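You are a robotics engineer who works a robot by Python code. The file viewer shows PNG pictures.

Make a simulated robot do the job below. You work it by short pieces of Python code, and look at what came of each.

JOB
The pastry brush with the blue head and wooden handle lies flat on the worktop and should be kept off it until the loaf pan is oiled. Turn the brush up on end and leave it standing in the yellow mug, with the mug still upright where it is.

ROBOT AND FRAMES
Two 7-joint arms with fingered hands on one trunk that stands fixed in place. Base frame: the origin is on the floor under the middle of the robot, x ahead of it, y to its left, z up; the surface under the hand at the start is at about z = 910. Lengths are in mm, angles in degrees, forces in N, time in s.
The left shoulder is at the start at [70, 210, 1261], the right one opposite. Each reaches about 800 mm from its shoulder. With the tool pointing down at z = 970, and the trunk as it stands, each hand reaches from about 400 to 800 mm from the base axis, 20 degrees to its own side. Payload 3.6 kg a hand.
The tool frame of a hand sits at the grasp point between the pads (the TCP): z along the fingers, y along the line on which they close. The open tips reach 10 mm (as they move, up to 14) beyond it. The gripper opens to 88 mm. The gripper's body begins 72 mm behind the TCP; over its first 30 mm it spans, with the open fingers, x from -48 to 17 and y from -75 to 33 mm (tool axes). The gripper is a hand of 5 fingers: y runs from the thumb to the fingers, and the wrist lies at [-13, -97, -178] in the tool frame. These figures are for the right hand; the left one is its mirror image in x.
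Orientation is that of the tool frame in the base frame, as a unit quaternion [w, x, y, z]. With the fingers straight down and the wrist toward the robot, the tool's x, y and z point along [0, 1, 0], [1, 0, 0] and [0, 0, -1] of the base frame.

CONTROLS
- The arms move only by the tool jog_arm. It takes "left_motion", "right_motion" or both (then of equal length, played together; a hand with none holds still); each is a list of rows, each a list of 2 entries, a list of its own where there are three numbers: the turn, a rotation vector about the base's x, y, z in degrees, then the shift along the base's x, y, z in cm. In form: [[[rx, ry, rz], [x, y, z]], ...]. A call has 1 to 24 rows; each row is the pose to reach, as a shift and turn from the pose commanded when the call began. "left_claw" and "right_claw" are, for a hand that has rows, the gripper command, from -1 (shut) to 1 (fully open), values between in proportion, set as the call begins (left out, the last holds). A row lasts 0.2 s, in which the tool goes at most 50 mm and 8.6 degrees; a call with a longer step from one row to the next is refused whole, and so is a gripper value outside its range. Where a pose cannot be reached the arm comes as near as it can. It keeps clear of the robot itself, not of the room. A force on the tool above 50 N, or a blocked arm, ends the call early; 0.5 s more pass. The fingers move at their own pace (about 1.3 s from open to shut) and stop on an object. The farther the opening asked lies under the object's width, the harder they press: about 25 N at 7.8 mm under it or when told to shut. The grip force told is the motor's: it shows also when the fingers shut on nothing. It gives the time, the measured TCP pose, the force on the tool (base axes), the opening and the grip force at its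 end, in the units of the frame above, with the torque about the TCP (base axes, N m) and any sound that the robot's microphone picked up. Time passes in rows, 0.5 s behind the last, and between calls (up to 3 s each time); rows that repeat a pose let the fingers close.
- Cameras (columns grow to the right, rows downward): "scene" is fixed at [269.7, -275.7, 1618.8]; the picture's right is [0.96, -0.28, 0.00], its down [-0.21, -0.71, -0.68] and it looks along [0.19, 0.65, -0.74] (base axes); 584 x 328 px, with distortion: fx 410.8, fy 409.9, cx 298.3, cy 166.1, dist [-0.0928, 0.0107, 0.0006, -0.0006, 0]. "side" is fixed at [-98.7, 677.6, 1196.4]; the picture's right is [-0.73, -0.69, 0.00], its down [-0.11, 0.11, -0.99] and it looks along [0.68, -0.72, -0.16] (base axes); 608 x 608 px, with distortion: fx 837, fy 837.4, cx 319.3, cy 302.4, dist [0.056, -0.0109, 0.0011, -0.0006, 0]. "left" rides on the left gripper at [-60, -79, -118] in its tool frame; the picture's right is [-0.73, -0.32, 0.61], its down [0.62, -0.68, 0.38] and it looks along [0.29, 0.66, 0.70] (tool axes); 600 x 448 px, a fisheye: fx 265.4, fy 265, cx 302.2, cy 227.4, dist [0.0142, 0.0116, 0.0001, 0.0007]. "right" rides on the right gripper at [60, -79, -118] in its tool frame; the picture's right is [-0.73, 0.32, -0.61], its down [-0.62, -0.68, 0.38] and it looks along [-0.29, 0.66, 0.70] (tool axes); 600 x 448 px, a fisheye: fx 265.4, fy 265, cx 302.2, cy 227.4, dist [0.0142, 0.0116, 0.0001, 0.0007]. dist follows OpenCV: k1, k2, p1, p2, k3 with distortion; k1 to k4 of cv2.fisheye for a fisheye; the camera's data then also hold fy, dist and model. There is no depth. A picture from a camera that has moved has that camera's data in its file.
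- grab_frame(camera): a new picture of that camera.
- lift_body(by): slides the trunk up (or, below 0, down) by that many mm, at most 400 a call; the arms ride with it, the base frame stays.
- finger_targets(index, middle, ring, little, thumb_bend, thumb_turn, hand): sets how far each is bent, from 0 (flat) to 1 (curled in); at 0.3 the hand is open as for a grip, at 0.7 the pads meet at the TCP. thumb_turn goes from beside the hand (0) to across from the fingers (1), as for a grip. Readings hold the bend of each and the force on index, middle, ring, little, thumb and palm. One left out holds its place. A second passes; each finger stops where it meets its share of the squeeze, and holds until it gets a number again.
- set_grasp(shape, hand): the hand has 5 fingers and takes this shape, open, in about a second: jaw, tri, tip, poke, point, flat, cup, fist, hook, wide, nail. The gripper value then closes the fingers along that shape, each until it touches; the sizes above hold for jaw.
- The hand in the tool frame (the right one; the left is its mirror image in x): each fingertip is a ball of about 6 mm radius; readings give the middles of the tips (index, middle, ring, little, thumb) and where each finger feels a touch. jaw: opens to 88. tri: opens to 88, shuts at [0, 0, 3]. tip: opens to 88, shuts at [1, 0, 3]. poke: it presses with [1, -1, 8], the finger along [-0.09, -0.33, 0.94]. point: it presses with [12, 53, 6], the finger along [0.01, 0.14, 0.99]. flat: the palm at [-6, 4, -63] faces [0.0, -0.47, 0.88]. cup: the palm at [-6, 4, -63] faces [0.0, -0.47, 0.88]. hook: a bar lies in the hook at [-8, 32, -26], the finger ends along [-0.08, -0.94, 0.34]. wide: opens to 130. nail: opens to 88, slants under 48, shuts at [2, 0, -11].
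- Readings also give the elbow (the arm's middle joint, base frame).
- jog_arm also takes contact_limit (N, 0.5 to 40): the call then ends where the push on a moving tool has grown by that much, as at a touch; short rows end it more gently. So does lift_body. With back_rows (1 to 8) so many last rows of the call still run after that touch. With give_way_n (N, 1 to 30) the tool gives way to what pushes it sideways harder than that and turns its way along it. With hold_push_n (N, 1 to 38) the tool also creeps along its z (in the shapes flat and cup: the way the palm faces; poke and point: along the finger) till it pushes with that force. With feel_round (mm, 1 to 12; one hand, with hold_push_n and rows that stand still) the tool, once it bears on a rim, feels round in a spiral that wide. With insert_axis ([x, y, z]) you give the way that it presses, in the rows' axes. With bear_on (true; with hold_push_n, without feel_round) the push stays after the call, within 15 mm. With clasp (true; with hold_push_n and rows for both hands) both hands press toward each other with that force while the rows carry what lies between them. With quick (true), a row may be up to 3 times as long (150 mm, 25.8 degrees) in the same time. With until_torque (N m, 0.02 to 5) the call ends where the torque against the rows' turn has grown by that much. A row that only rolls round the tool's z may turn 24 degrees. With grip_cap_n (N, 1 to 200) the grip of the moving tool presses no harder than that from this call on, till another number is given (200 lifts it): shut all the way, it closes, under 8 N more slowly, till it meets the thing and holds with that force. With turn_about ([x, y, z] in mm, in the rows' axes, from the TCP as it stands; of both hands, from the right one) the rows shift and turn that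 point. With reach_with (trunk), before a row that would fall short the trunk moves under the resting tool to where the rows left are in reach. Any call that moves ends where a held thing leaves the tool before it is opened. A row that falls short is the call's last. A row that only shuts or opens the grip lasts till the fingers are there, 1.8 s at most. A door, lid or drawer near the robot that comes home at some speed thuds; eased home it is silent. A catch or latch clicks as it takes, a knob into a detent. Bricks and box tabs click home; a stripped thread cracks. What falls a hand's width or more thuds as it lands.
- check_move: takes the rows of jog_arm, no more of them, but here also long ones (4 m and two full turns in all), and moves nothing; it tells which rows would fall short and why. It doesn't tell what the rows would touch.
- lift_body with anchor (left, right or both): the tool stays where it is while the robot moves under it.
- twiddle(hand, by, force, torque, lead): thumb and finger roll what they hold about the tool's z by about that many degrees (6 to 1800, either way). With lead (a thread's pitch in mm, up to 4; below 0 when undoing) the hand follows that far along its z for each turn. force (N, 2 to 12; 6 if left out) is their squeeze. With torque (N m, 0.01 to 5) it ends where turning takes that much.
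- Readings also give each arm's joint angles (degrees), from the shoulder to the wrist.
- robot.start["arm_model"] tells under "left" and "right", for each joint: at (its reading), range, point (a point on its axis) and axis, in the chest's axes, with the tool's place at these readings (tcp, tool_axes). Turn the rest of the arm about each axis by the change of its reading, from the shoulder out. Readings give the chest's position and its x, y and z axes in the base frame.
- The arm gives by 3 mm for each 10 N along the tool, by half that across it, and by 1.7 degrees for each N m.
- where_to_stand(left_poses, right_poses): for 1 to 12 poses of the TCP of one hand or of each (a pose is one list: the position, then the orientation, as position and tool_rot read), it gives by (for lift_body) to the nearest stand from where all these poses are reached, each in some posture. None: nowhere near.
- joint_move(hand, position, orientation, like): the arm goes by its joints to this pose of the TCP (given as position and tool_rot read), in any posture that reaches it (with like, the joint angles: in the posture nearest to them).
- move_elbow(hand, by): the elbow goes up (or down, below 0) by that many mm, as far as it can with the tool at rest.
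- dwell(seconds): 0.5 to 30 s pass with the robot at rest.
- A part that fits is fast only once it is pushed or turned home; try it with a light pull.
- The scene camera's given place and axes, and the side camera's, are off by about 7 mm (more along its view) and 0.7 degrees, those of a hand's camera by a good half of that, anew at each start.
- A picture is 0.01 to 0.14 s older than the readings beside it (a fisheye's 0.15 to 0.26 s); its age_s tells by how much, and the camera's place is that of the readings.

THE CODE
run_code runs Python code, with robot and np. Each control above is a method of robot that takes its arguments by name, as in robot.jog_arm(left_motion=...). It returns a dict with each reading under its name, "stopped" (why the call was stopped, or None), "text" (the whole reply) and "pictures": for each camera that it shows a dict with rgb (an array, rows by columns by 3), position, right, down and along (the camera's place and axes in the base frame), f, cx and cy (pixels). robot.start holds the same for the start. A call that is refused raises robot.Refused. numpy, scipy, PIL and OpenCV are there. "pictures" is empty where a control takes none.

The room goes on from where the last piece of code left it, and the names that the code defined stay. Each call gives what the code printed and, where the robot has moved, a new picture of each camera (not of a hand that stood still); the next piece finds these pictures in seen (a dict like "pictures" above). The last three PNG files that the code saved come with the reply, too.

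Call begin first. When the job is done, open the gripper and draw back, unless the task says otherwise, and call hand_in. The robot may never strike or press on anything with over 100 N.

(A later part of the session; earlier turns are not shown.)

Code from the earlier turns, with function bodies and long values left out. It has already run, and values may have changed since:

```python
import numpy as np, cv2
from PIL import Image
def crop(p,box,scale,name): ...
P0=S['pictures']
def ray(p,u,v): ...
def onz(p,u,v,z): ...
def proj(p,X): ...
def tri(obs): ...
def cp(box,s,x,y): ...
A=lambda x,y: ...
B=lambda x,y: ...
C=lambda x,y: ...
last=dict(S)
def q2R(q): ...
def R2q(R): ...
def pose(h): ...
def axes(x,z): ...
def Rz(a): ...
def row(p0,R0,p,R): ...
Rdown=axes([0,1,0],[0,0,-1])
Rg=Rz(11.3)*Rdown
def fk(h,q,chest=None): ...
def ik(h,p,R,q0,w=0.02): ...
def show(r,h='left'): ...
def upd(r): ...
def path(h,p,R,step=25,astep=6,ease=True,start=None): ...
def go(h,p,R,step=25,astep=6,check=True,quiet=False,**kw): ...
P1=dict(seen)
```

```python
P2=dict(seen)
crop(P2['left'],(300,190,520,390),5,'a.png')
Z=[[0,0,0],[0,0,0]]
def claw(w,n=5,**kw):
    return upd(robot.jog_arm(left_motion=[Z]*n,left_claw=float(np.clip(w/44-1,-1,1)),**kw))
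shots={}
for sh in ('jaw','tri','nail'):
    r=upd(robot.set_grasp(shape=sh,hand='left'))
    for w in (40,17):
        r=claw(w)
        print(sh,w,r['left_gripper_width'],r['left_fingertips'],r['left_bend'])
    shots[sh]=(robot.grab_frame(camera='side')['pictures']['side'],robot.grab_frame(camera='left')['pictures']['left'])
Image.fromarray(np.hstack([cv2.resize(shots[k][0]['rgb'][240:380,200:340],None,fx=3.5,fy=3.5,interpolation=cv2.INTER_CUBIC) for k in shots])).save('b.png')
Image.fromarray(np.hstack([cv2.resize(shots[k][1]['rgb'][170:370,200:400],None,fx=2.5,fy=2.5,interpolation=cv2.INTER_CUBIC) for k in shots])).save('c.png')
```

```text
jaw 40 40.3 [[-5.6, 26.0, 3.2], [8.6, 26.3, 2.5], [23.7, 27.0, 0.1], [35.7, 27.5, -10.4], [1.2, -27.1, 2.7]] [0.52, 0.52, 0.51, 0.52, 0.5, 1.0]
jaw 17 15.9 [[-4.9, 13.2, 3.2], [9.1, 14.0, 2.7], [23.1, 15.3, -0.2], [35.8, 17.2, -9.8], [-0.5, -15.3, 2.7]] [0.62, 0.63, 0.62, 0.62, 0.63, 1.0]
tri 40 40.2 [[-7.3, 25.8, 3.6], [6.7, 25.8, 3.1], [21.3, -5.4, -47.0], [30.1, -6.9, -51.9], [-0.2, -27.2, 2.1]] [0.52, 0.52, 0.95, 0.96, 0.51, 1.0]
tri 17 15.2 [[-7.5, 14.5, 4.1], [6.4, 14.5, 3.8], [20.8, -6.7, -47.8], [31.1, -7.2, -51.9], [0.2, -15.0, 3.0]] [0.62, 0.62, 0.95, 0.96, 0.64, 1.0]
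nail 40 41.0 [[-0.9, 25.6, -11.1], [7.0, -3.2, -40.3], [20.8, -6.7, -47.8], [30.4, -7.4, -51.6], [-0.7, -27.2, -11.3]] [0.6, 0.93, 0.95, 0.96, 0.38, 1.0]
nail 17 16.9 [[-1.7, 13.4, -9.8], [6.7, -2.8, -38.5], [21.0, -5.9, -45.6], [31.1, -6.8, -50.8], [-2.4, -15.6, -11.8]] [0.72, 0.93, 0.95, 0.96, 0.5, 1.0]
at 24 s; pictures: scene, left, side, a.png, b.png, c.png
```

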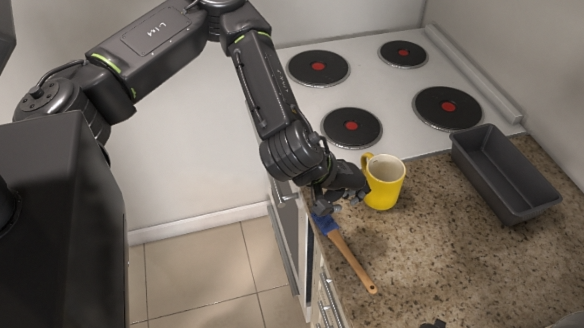

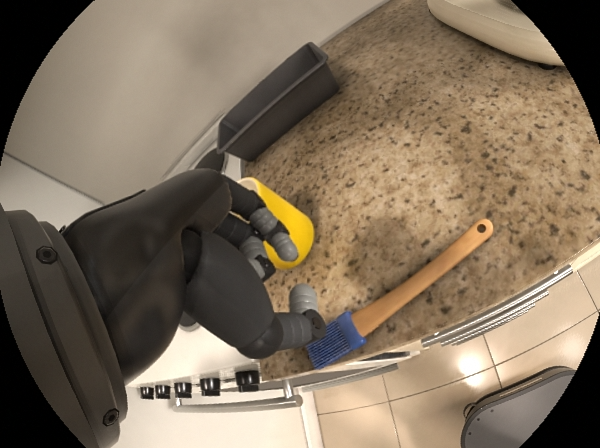

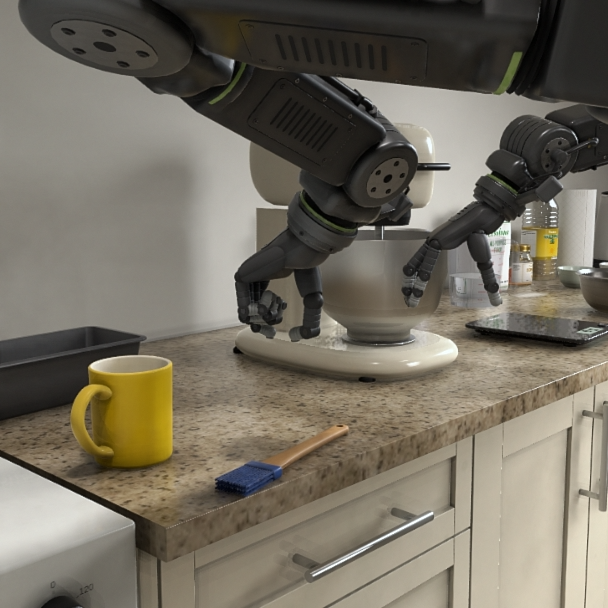

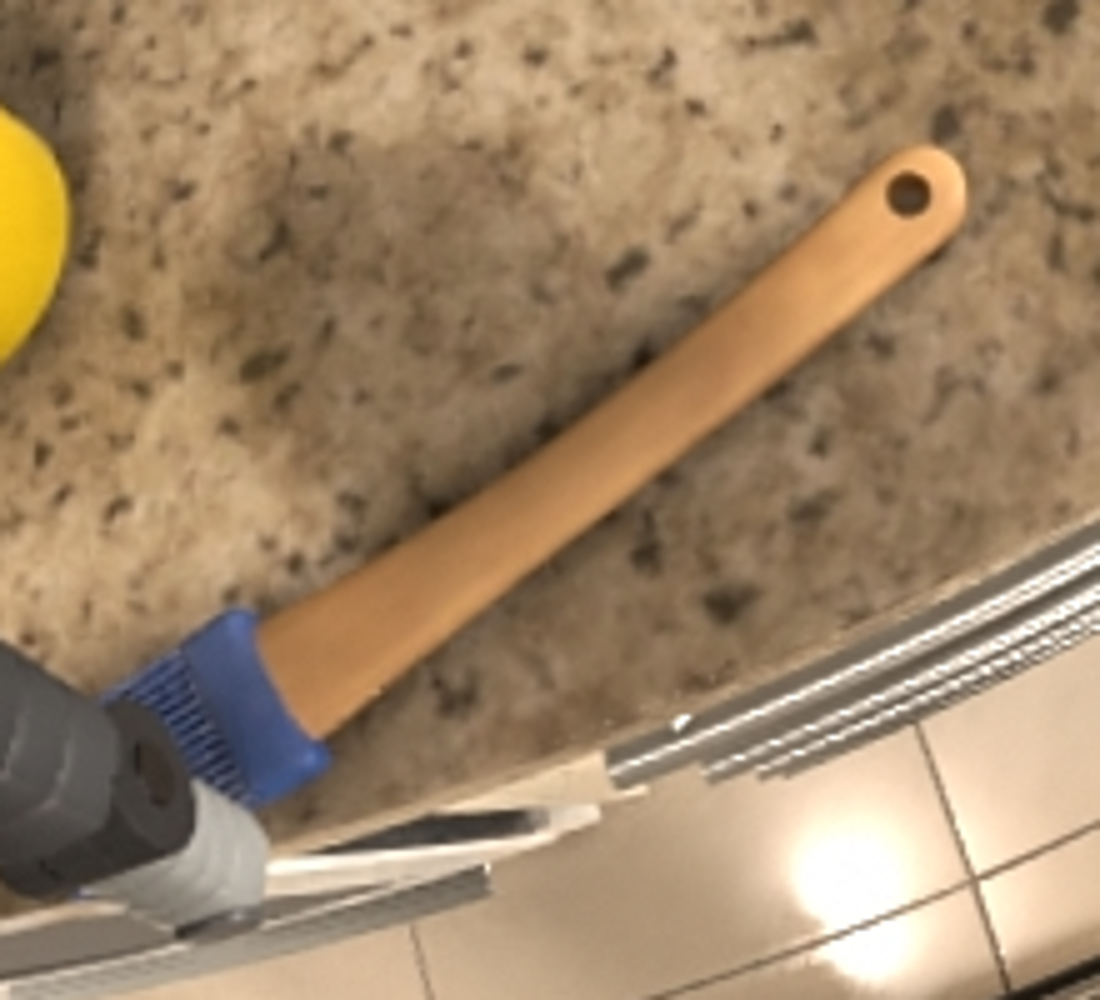

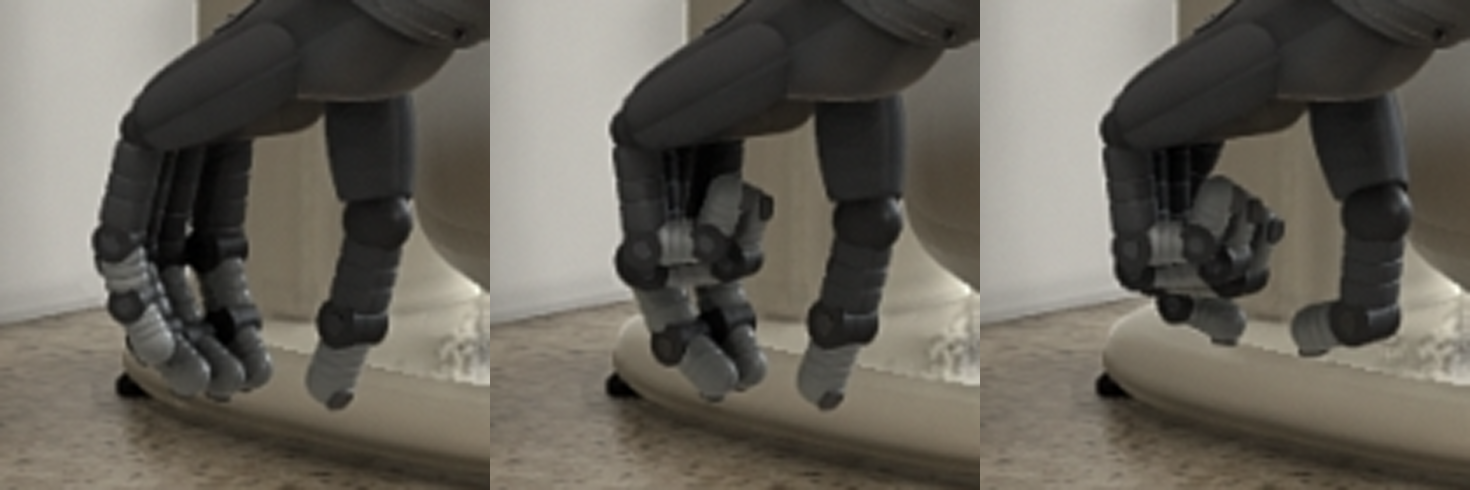

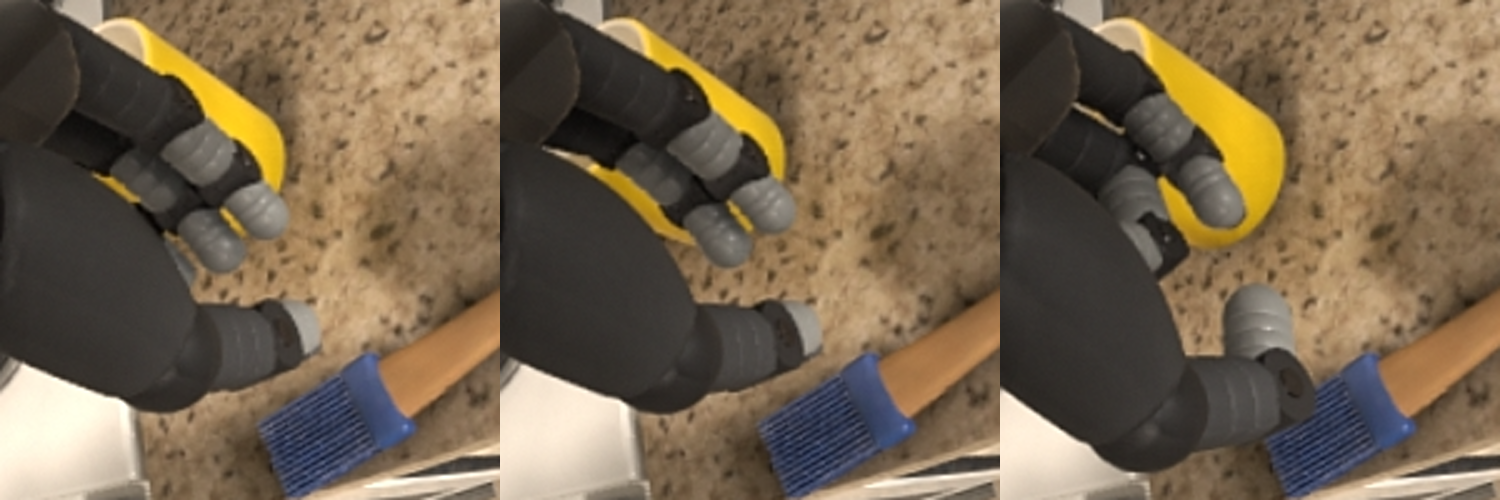

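```python
P3=dict(seen)
def ortho(p,z,x0=400,x1=660,y0=-30,y1=300,s=2.5):
    ys=np.arange(y1,y0,-1/s); xs=np.arange(x1,x0,-1/s)
    Y,X=np.meshgrid(ys,xs)
    uv=proj(p,np.c_[X.ravel(),Y.ravel(),np.full(X.size,z)]).astype(np.float32).reshape(*X.shape,2)
    return cv2.remap(p['rgb'],uv[...,0],uv[...,1],cv2.INTER_CUBIC)
def grid(im,x0,x1,y0,y1,s,st=20):
    im=im.copy()
    for x in range(int(np.ceil(x0/st)*st),x1,st):
        v=int((x1-x)*s); cv2.line(im,(0,v),(im.shape[1],v),(0,255,255),1); cv2.putText(im,str(x),(2,v-2),0,.4,(255,255,255),1)
    for y in range(int(np.ceil(y0/st)*st),y1,st):
        u=int((y1-y)*s); cv2.line(im,(u,0),(u,im.shape[0]),(0,255,255),1); cv2.putText(im,str(y),(u+2,12),0,.4,(255,255,255),1)
    return im
bx=(415,520,-15,230,4)
Image.fromarray(np.vstack([grid(ortho(p,916,*bx),*bx) for p in (P0['left'],P3['left'],P1['right'])])).save('a.png')
print(P3['left']['position'])
L2=lambda x,y:(P2['left'],*cp((300,190),5,x,y))
print('hole LL',tri([C(893,206),L2(908,194)]),'neck',tri([C(703,528),L2(287,683)]))
print('hole',tri([L2(908,194),(P1['right'],213,158.5)]))
print(proj(P3['left'],pose('left')[0]+pose('left')[1].apply(last['left_fingertips'])))
```

```text
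[ 398.1   55.9 1147.2]
hole LL (array([482.72,  19.48, 925.05]), [0.6, 0.6]) neck (array([452.63, 154.88, 925.06]), [1.0, 1.0])
hole (array([484.6 ,  18.45, 918.25]), [0.1, 0.1])
[[291.72 253.33]
 [251.44 269.78]
 [223.18 286.94]
 [203.26 296.3 ]
 [307.3  293.3 ]]
at 24 s; pictures: a.png
```

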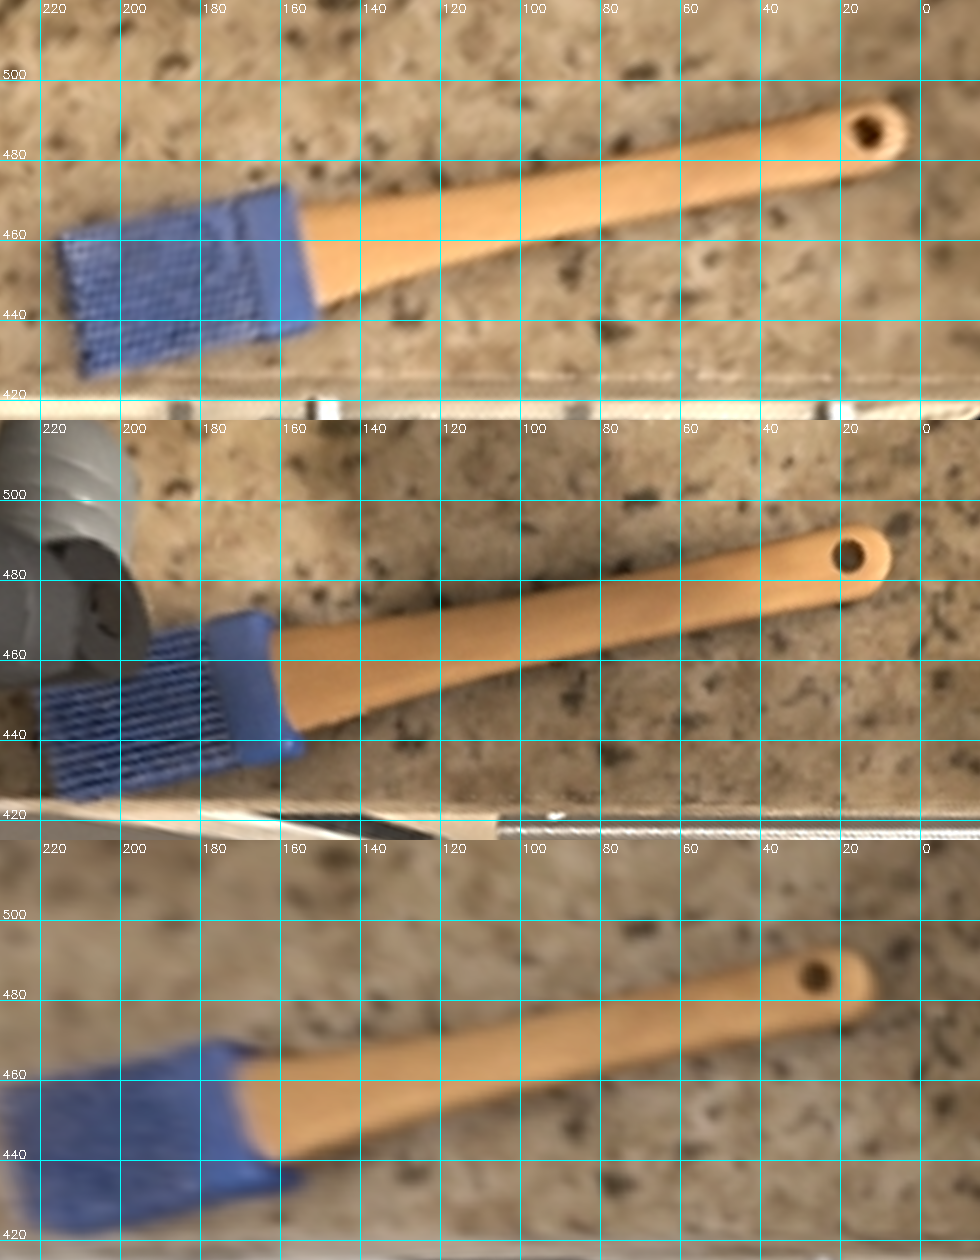

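```python
upd(robot.set_grasp(shape='tri',hand='left')); claw(40)
Rg=Rz(12.1)*Rdown
G=np.array([476.5,54,0])
r=go('left',[G[0],G[1],955],Rg,step=12)
def big(cam,X,half,scale,p=None):
    p=p or robot.grab_frame(camera=cam)['pictures'][cam]
    u,v=proj(p,X)[0]; u=int(u);v=int(v)
    box=(u-half,v-half,u+half,v+half)
    return np.array(Image.fromarray(p['rgb']).crop(box).resize((2*half*scale,)*2,Image.BICUBIC)),box,p
def views(X,name='a.png',halves=(50,50,100)):
    out=[big(c,X,h,500//(2*h) if 500%(2*h)==0 else 3) for c,h in zip(('right','side','left'),halves)]
    Image.fromarray(np.hstack([cv2.resize(o[0],(520,520)) for o in out])).save(name)
    return {c:o[2] for c,o in zip(('right','side','left'),out)}
V=views([G[0],G[1],930])
```

```text
t 28.9 stopped: None
   position [477.6, 53.4, 956.2]
   tool_rot [-0.002, 0.631, 0.776, 0.001]
   force [0.2, -0.4, -0.5]
   torque [-0.02, 0.04, 0.01]
   gripper_width 38.6
   grip_force 0.0
   finger forces [0.1, 0.0, 0.0, 0.1, 0.1, 0.0]
   fingertips [[-7.1, 26.7, 3.2], [7.8, 26.3, 2.5], [21.0, -5.9, -45.6], [29.7, -7.1, -52.1], [-0.8, -26.3, 3.2]]
   joint angles [99.2, 20.1, -124.3, 115.1, 47.4, -73.9, 121.3]
   elbow [364.5, 295.5, 1290.0]
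   ["left joints allow a turn about the tool's z of: [70.0, -100.0]", 'chest position: [4.3, -1.2, 1260.7]']
at 29 s; pictures: scene, left, side, a.png
```

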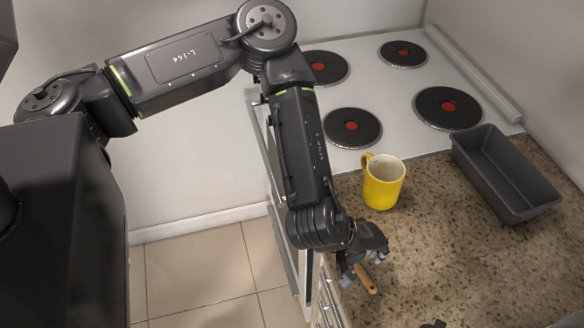

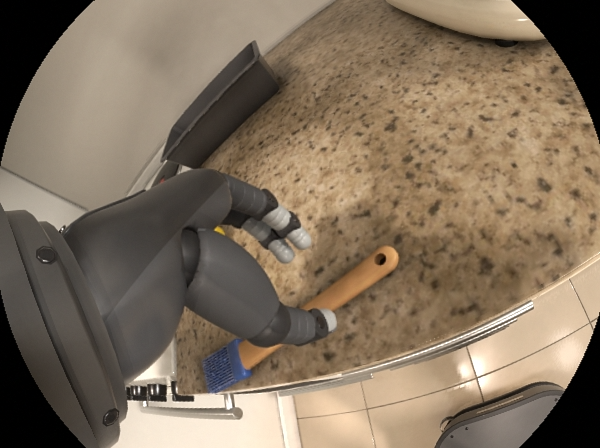

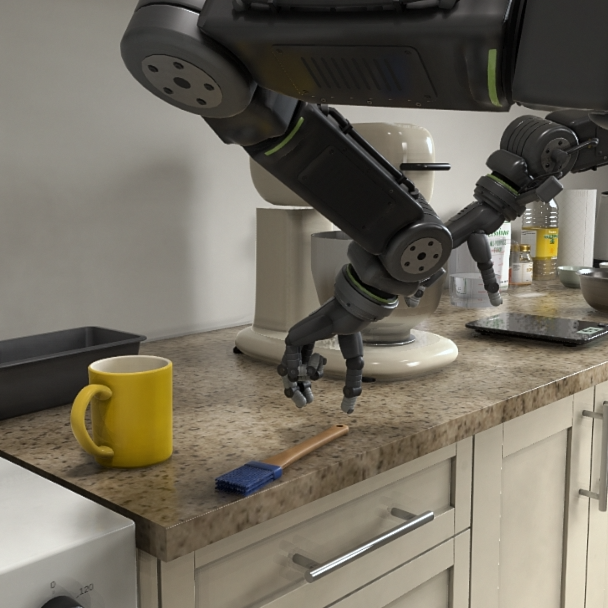

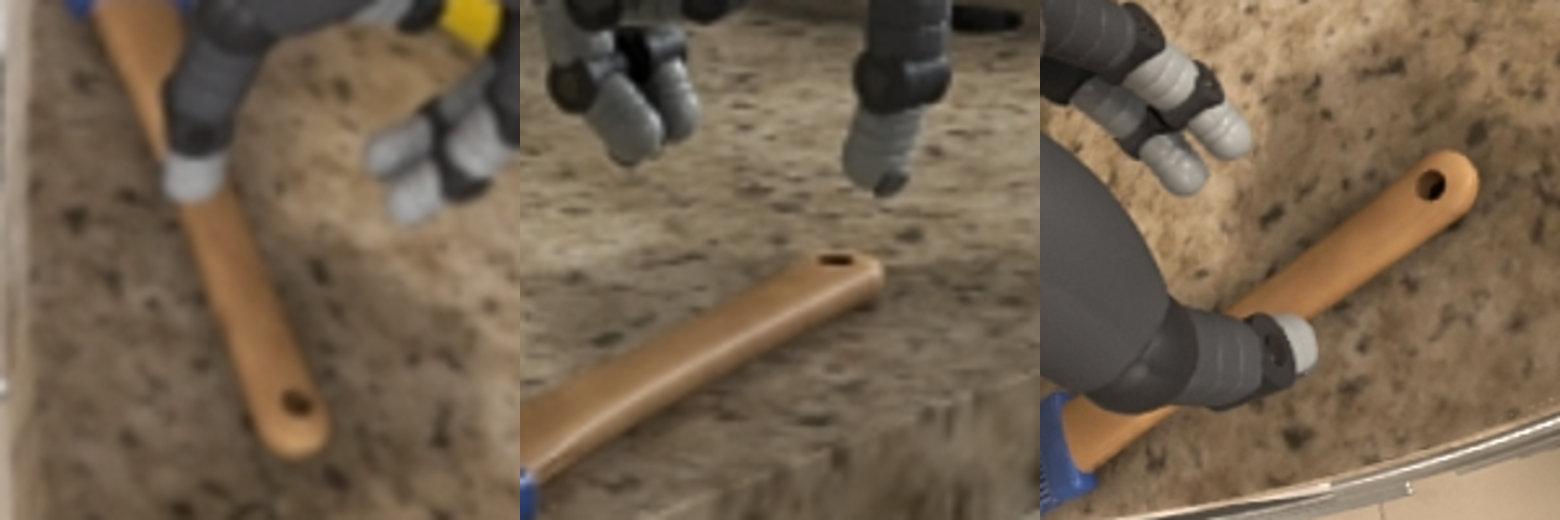

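```python
p0,R0=pose('left')
def chk(poses):
    p0,R0=pose('left')
    return robot.check_move(left_motion=[row(p0,R0,p,R) for p,R in poses])['text'].split('\nleft fingertips')[0]
def Rup(yaw,sx=-1): return axes([0,0,sx],Rz(yaw).apply([1,0,0]))
for sx,yaw in ((-1,-90),(-1,-75),(-1,-60),(-1,-45),(-1,-30),(1,15),(1,30)):
    R=Rup(yaw,sx)
    print(sx,yaw,chk([([477,54,1000],Rg),([500,100,1100],Rg),([540,150,1200],R),([588,215,1200],R),([588,215,1080],R)]))
print('hole',tri([L2(908,194),(V['left'],381.5,259)]))
```

```text
-1 -90 every row is in reach
-1 -75 every row is in reach
-1 -60 every row is in reach
-1 -45 every row is in reach
-1 -30 left hand would fall short: row 3 (row 3: joint 6, 7 at its end (1 is at the shoulder); short by 22.0 mm and 20.0 degrees; another posture of the arm reaches the last pose; with reach_with the robot looks for a place from which the rows are in reach)
1 15 every row is in reach
1 30 left hand would fall short: row 3 (row 3: joint 3, 6 at its end (1 is at the shoulder); short by 26.0 mm and 26.0 degrees; another posture of the arm reaches the last pose; with reach_with the robot looks for a place from which the rows are in reach)
hole (array([484.99,  18.34, 917.88]), [0.1, 0.1])
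at 29 s; pictures: scene, side
```

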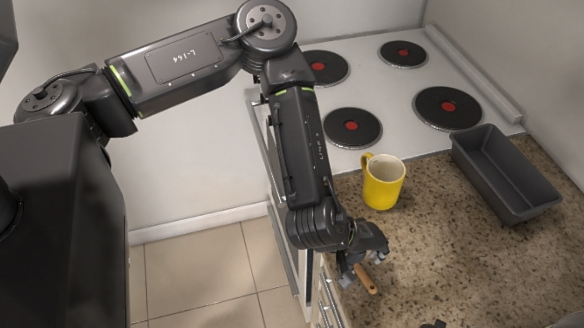

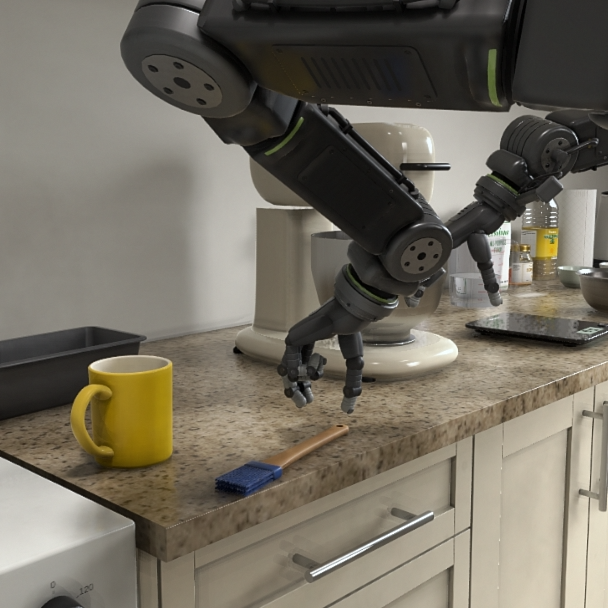

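```python
r=go('left',[477,54,932],Rg,step=8,quiet=True)
print(r['left_position'])
p,R=pose('left')
r=upd(robot.jog_arm(left_motion=[[[0,0,0],[0,0,-0.1*k]] for k in range(1,19)],contact_limit=3))
show(r)
V=views([G[0],G[1],920])
```

```text
[476.7, 54.4, 931.8]
t 34.0 stopped: stopped in row 16 (left hand): the force on the tool changed by as much as was asked; the commanded pose now lies on the row's line, as far along as the tool got
   position [475.5, 52.1, 919.8]
   tool_rot [0.002, 0.626, 0.78, -0.002]
   force [0.5, 0.3, -0.6]
   torque [-0.01, -0.03, -0.01]
   gripper_width 39.8
   grip_force 0.0
   finger forces [0.1, 0.0, 0.0, 0.1, 0.0, 0.1]
   fingertips [[-7.1, 26.7, 3.2], [7.8, 26.3, 2.5], [21.0, -5.9, -45.6], [29.7, -7.1, -52.1], [0.7, -27.5, 2.3]]
   joint angles [93.4, 18.8, -126.4, 111.7, 41.7, -72.8, 124.3]
   elbow [368.7, 289.3, 1264.8]
   ["left joints allow a turn about the tool's z of: [70.0, -100.0]", 'chest position: [2.7, -1.3, 1264.8]', "stopped in row 16 (left hand): the force on the tool changed by as much as was asked; the commanded pose now lies on the row's line, as far along as the tool got"]
at 34 s; pictures: scene, left, side, a.png
```

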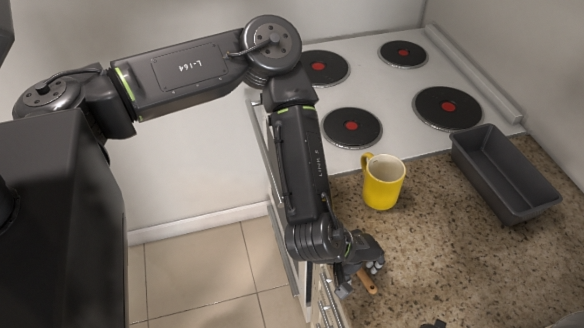

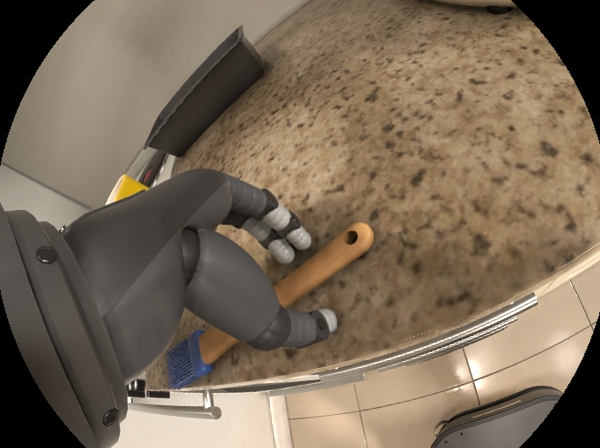

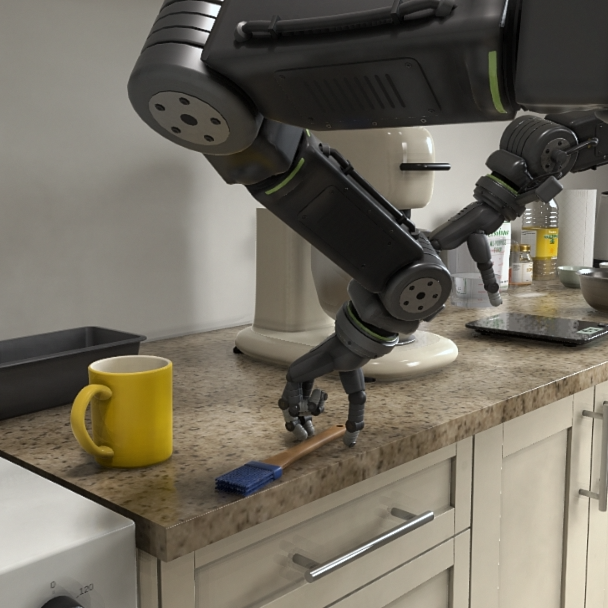

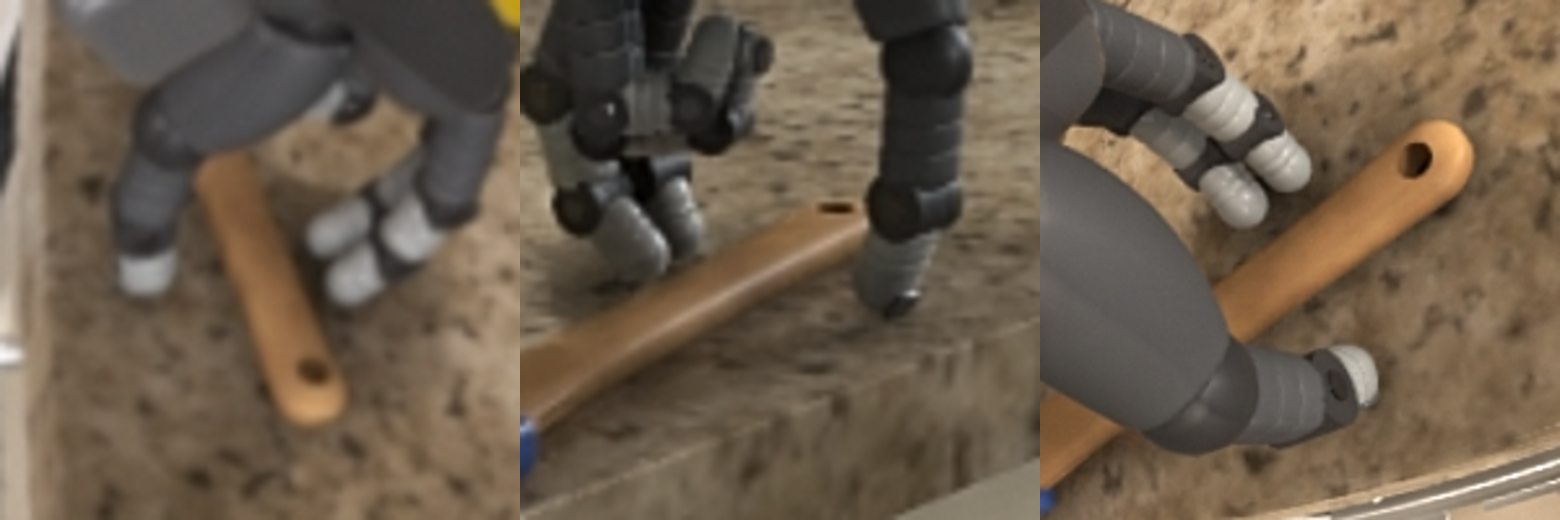

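```python
p,R=pose('left')
t=p+R.apply([0,4.5,0])+[0,0,0]; t[2]=922.5
r=go('left',t,Rg,step=2,quiet=True,check=False)
r=claw(28); show(r)
V=views([G[0],G[1],916],halves=(35,35,70))
p,R=pose('left')
tips=p+R.apply(last['left_fingertips'])
print(tips)
```

```text
t 36.8 stopped: None
   position [479.9, 54.2, 923.3]
   tool_rot [0.0, 0.629, 0.777, 0.001]
   force [-0.5, 0.4, -0.5]
   torque [-0.01, 0.01, 0.04]
   gripper_width 26.6
   grip_force 0.1
   finger forces [0.0, 0.0, 0.1, 0.0, 0.0, 0.0]
   fingertips [[-7.6, 20.2, 3.6], [7.6, 20.4, 3.3], [21.0, -5.9, -45.6], [31.4, -7.1, -51.2], [0.0, -20.1, 3.2]]
   joint angles [93.9, 19.0, -126.3, 111.2, 42.2, -72.4, 123.1]
   elbow [364.0, 289.5, 1269.5]
   ["left joints allow a turn about the tool's z of: [70.0, -100.0]", 'chest position: [2.5, -1.3, 1264.9]']
[[501.24  50.98 919.72]
 [498.27  65.89 920.04]
 [469.7   73.44 968.92]
 [466.35  83.35 974.53]
 [460.24  50.02 920.07]]
at 37 s; pictures: scene, left, side, a.png
```

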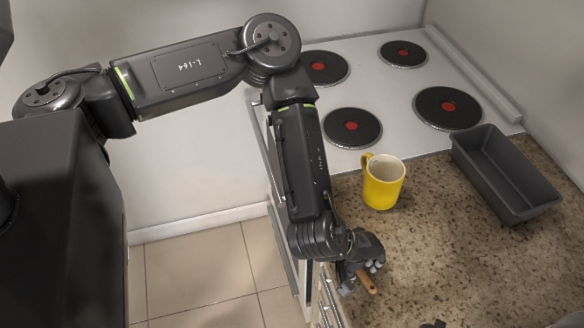

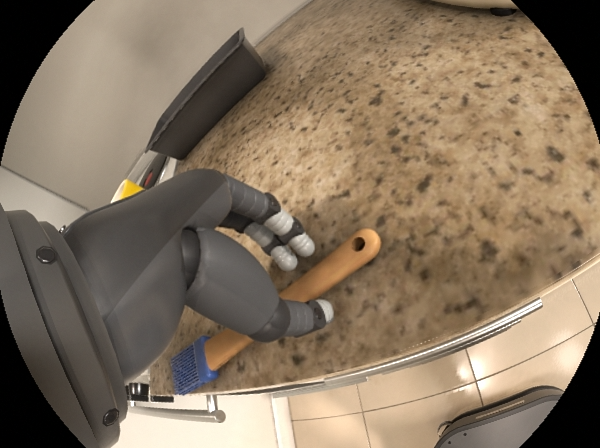

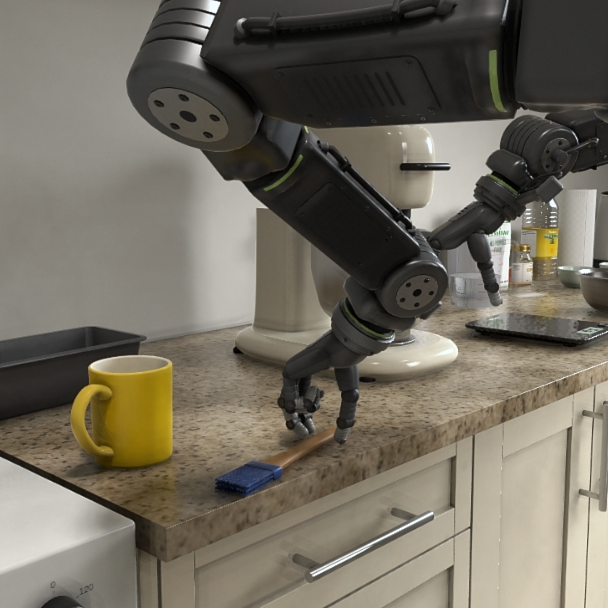

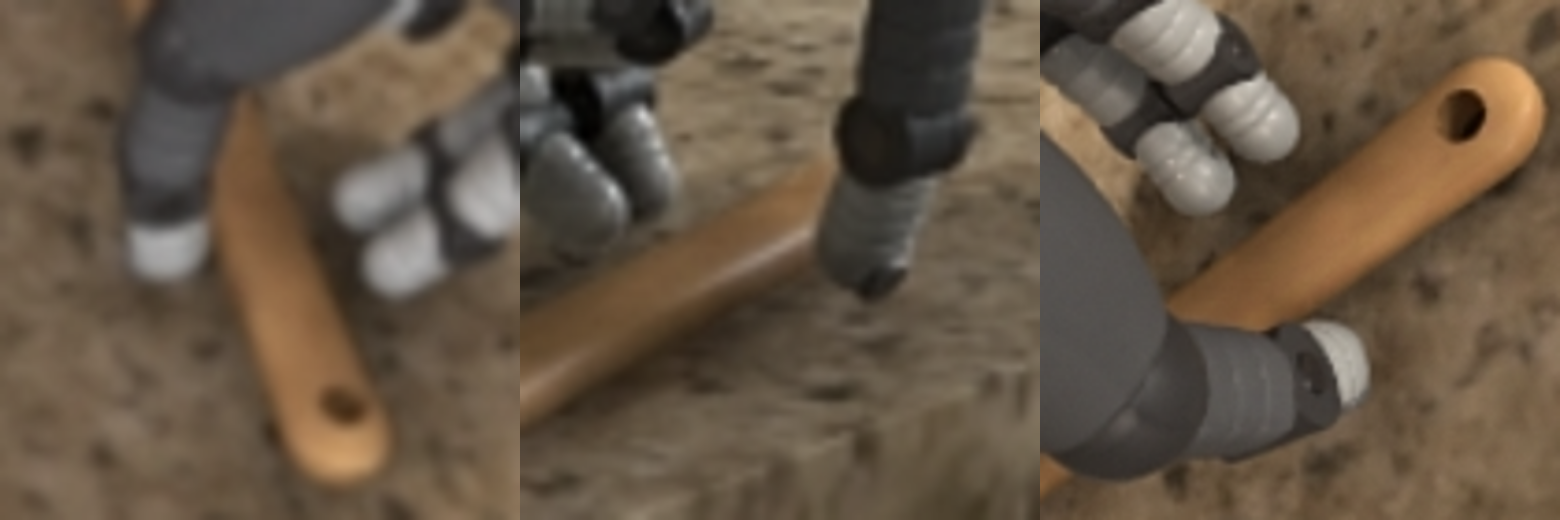

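```python
r=upd(robot.jog_arm(left_motion=[[[0,0,0],[0,0,-0.1]],[[0,0,0],[0,0,-0.2]],[[0,0,0],[0,0,-0.3]]]+[[[0,0,0],[0,0,-0.3]]]*5,hold_push_n=2))
show(r)
r=upd(robot.jog_arm(left_motion=[Z]*10,left_claw=-1,grip_cap_n=7,hold_push_n=2))
show(r)
V=views([G[0],G[1],916],halves=(35,35,70))
```

```text
t 39.1 stopped: None
   position [480.7, 55.9, 920.6]
   tool_rot [-0.001, 0.629, 0.777, 0.001]
   force [-0.5, -0.3, 1.3]
   torque [-0.02, 0.04, 0.0]
   gripper_width 26.8
   grip_force 0.0
   finger forces [0.0, 0.0, 0.1, 0.0, 2.0, 0.0]
   fingertips [[-7.6, 20.2, 3.6], [7.6, 20.4, 3.3], [21.0, -5.9, -45.6], [31.4, -7.1, -51.2], [0.1, -19.7, 2.6]]
   joint angles [93.4, 19.0, -126.3, 110.9, 41.9, -72.3, 123.1]
   elbow [368.5, 287.3, 1263.6]
   ["left joints allow a turn about the tool's z of: [70.0, -100.0]", 'chest position: [2.2, -1.3, 1264.9]']
t 42.1 stopped: None
   position [480.5, 55.6, 920.9]
   tool_rot [0.0, 0.629, 0.777, 0.001]
   force [-0.2, -0.4, 1.6]
   torque [-0.01, 0.01, 0.05]
   gripper_width 10.0
   grip_force 6.5
   finger forces [3.8, 3.6, 0.0, 0.1, 8.9, 0.0]
   fingertips [[-8.1, 11.4, 4.1], [7.3, 12.0, 3.0], [21.4, -5.0, -54.5], [31.1, -5.1, -58.5], [-0.2, -13.8, 3.4]]
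   joint angles [93.4, 19.0, -126.2, 110.9, 41.8, -72.4, 123.1]
   elbow [368.5, 287.3, 1263.6]
   ["left joints allow a turn about the tool's z of: [70.0, -100.0]", 'chest position: [2.1, -1.5, 1264.9]']
at 42 s; pictures: scene, left, side, a.png
```

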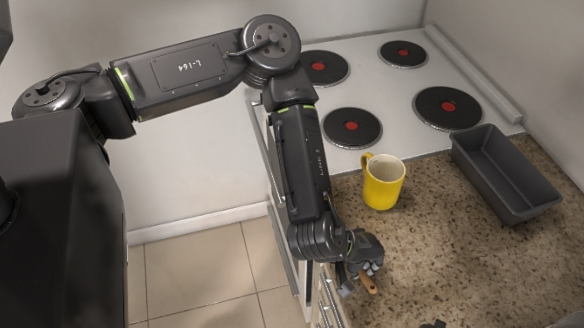

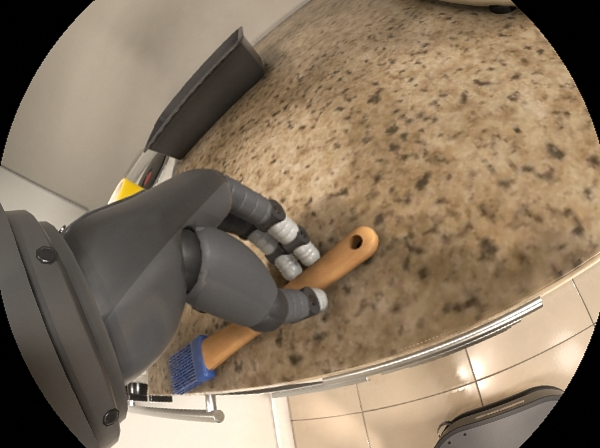

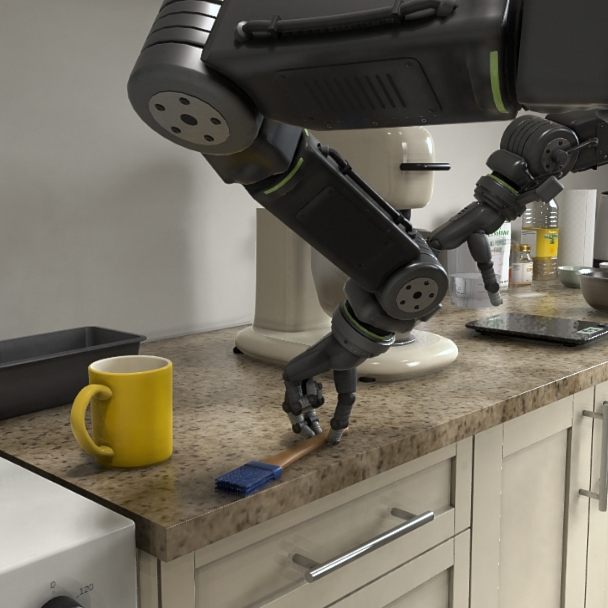

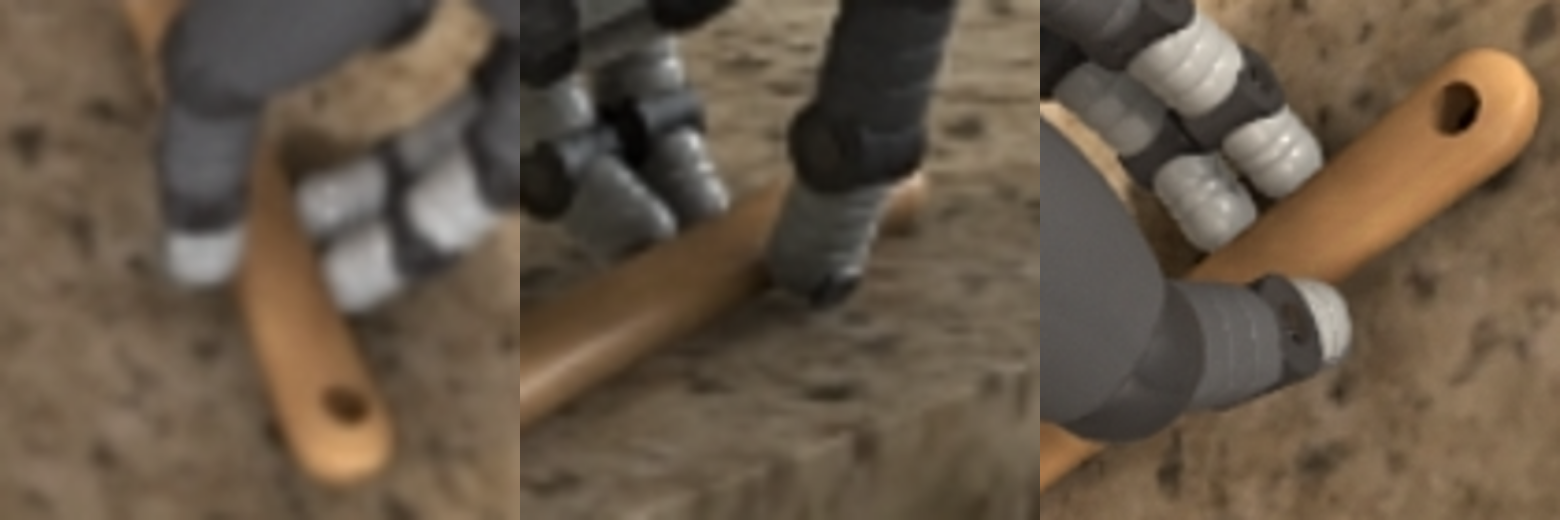

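```python
r=upd(robot.jog_arm(left_motion=[Z]*3,left_claw=-1,grip_cap_n=12))
show(r)
Pg=V; pg=pose('left')
r=upd(robot.jog_arm(left_motion=[[[0,0,0],[0,0,z]] for z in (0.1,0.3,0.6,0.9,1.2,1.5,1.5,1.5)]))
show(r)
V=views([470,90,925],halves=(70,90,130))
```

```text
t 42.8 stopped: None
   position [480.6, 55.5, 921.0]
   tool_rot [0.0, 0.629, 0.777, 0.001]
   force [-0.9, -0.7, 3.6]
   torque [0.01, 0.05, -0.04]
   gripper_width 10.8
   grip_force 11.5
   finger forces [6.1, 5.4, 0.0, 0.0, 12.4, 0.2]
   fingertips [[-7.3, 11.9, 3.2], [7.4, 12.2, 2.5], [21.0, -3.9, -54.1], [30.7, -5.0, -59.6], [-0.2, -13.8, 3.4]]
   joint angles [93.4, 19.0, -126.2, 110.9, 41.8, -72.4, 123.0]
   elbow [368.5, 287.3, 1263.6]
   ["left joints allow a turn about the tool's z of: [70.0, -100.0]", 'chest position: [2.2, -1.6, 1264.9]']
t 44.7 stopped: stopped in row 8 (left hand): the held thing left the tool; the commanded pose is now the measured one
   position [480.4, 55.7, 932.4]
   tool_rot [0.0, 0.629, 0.777, 0.001]
   force [0.1, 0.3, -0.7]
   torque [-0.03, 0.01, 0.03]
   gripper_width 0.0
   grip_force 7.7
   finger forces [0.0, 0.1, 0.0, 0.0, 0.0, 0.0]
   fingertips [[-7.6, 5.2, 3.8], [8.1, 5.1, 4.0], [21.4, -5.9, -46.8], [31.1, -6.5, -51.7], [0.9, -3.8, 2.5]]
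   joint angles [94.7, 19.7, -125.2, 112.3, 43.1, -73.2, 122.3]
   elbow [367.0, 289.9, 1275.3]
   ["left joints allow a turn about the tool's z of: [70.0, -100.0]", 'chest position: [2.6, -1.3, 1264.9]', 'stopped in row 8 (left hand): the held thing left the tool; the commanded pose is now the measured one']
at 45 s; pictures: scene, left, side, a.png
```

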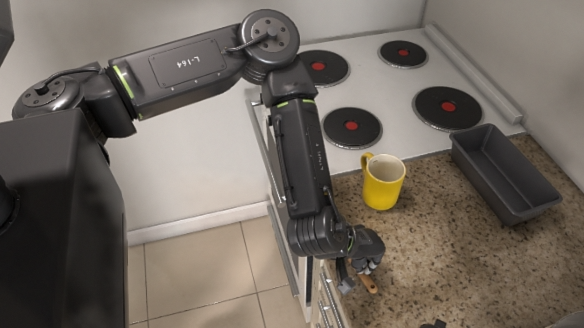

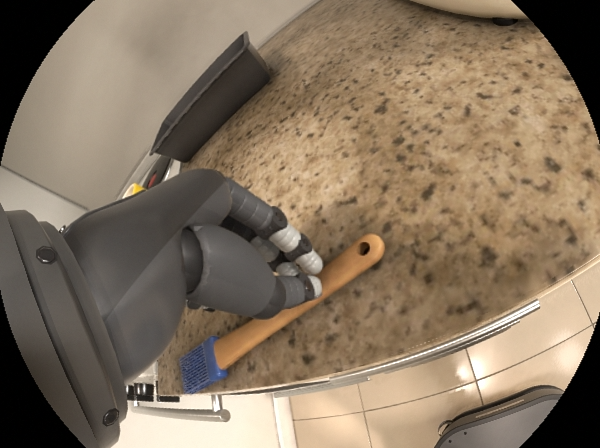

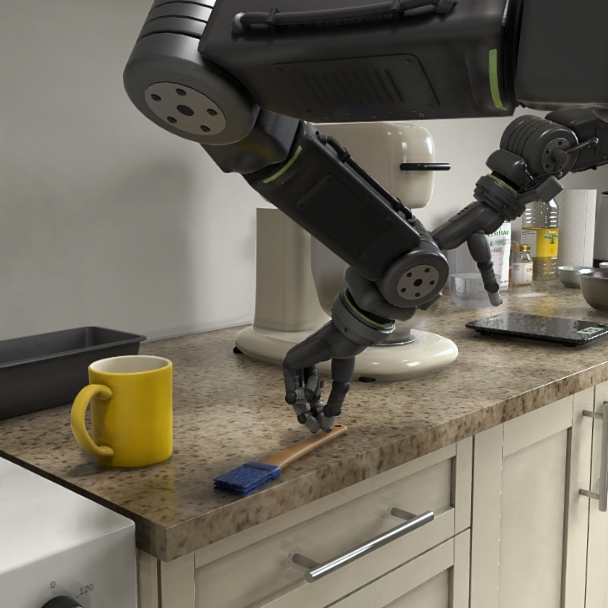

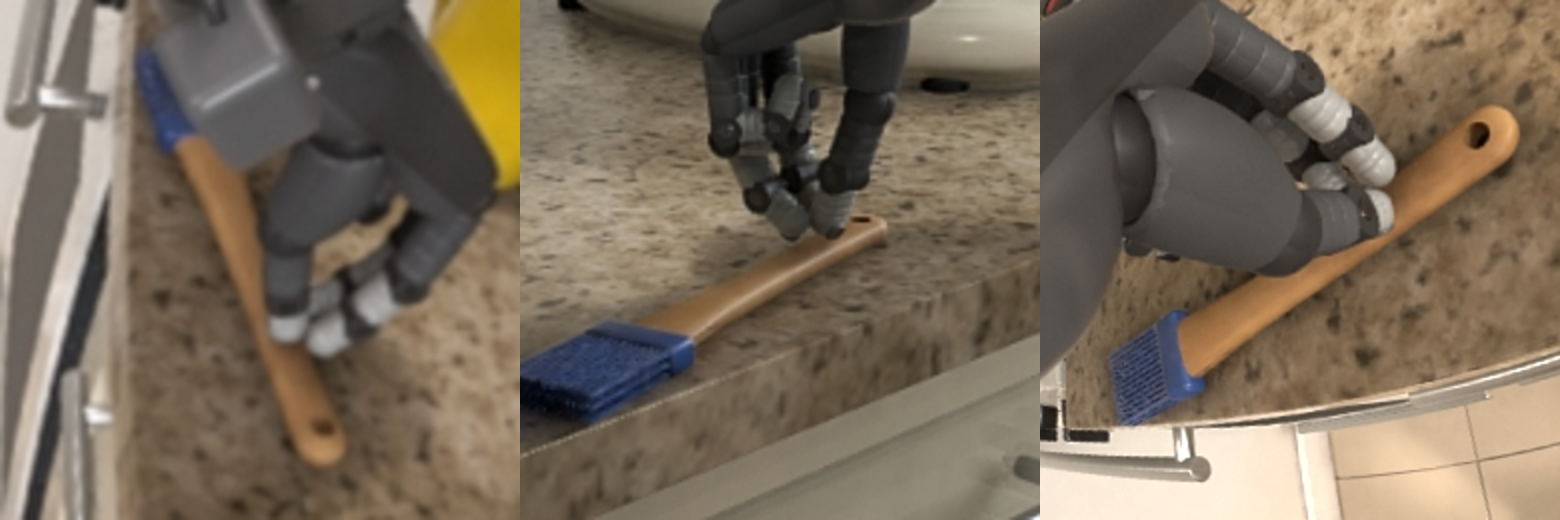

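```python
r=go('left',[480,56,950],Rg,step=8,quiet=True,check=False)
r=claw(42,grip_cap_n=6)
d=Rg.apply([1,0,0])
Gn=np.array([480.0,55.5,0])+d*84
print(Gn)
r=go('left',[Gn[0],Gn[1],945],Rg,step=14)
V=views([Gn[0],Gn[1],925],halves=(50,60,110))
bx=(415,520,-15,230,4)
Image.fromarray(np.vstack([grid(ortho(p,916,*bx),*bx) for p in (V['left'],V['right'])])).save('b.png')
```

```text
[462.39 137.63   0.  ]
t 50.0 stopped: None
   position [463.4, 138.6, 945.0]
   tool_rot [0.0, 0.629, 0.778, 0.0]
   force [0.3, 0.7, 0.4]
   torque [0.0, -0.06, 0.0]
   gripper_width 41.2
   grip_force 0.0
   finger forces [0.0, 0.0, 0.0, 0.1, 0.0, 0.0]
   fingertips [[-6.9, 27.3, 3.7], [7.5, 27.3, 2.6], [21.7, -5.8, -46.3], [30.7, -6.0, -52.5], [-0.1, -28.5, 2.1]]
   joint angles [98.6, 35.2, -130.6, 123.0, 36.3, -70.4, 119.8]
   elbow [332.0, 368.5, 1290.8]
   ["left joints allow a turn about the tool's z of: [60.0, -90.0]", 'chest position: [3.9, 0.3, 1269.8]']
at 50 s; pictures: scene, left, side, a.png, b.png
```

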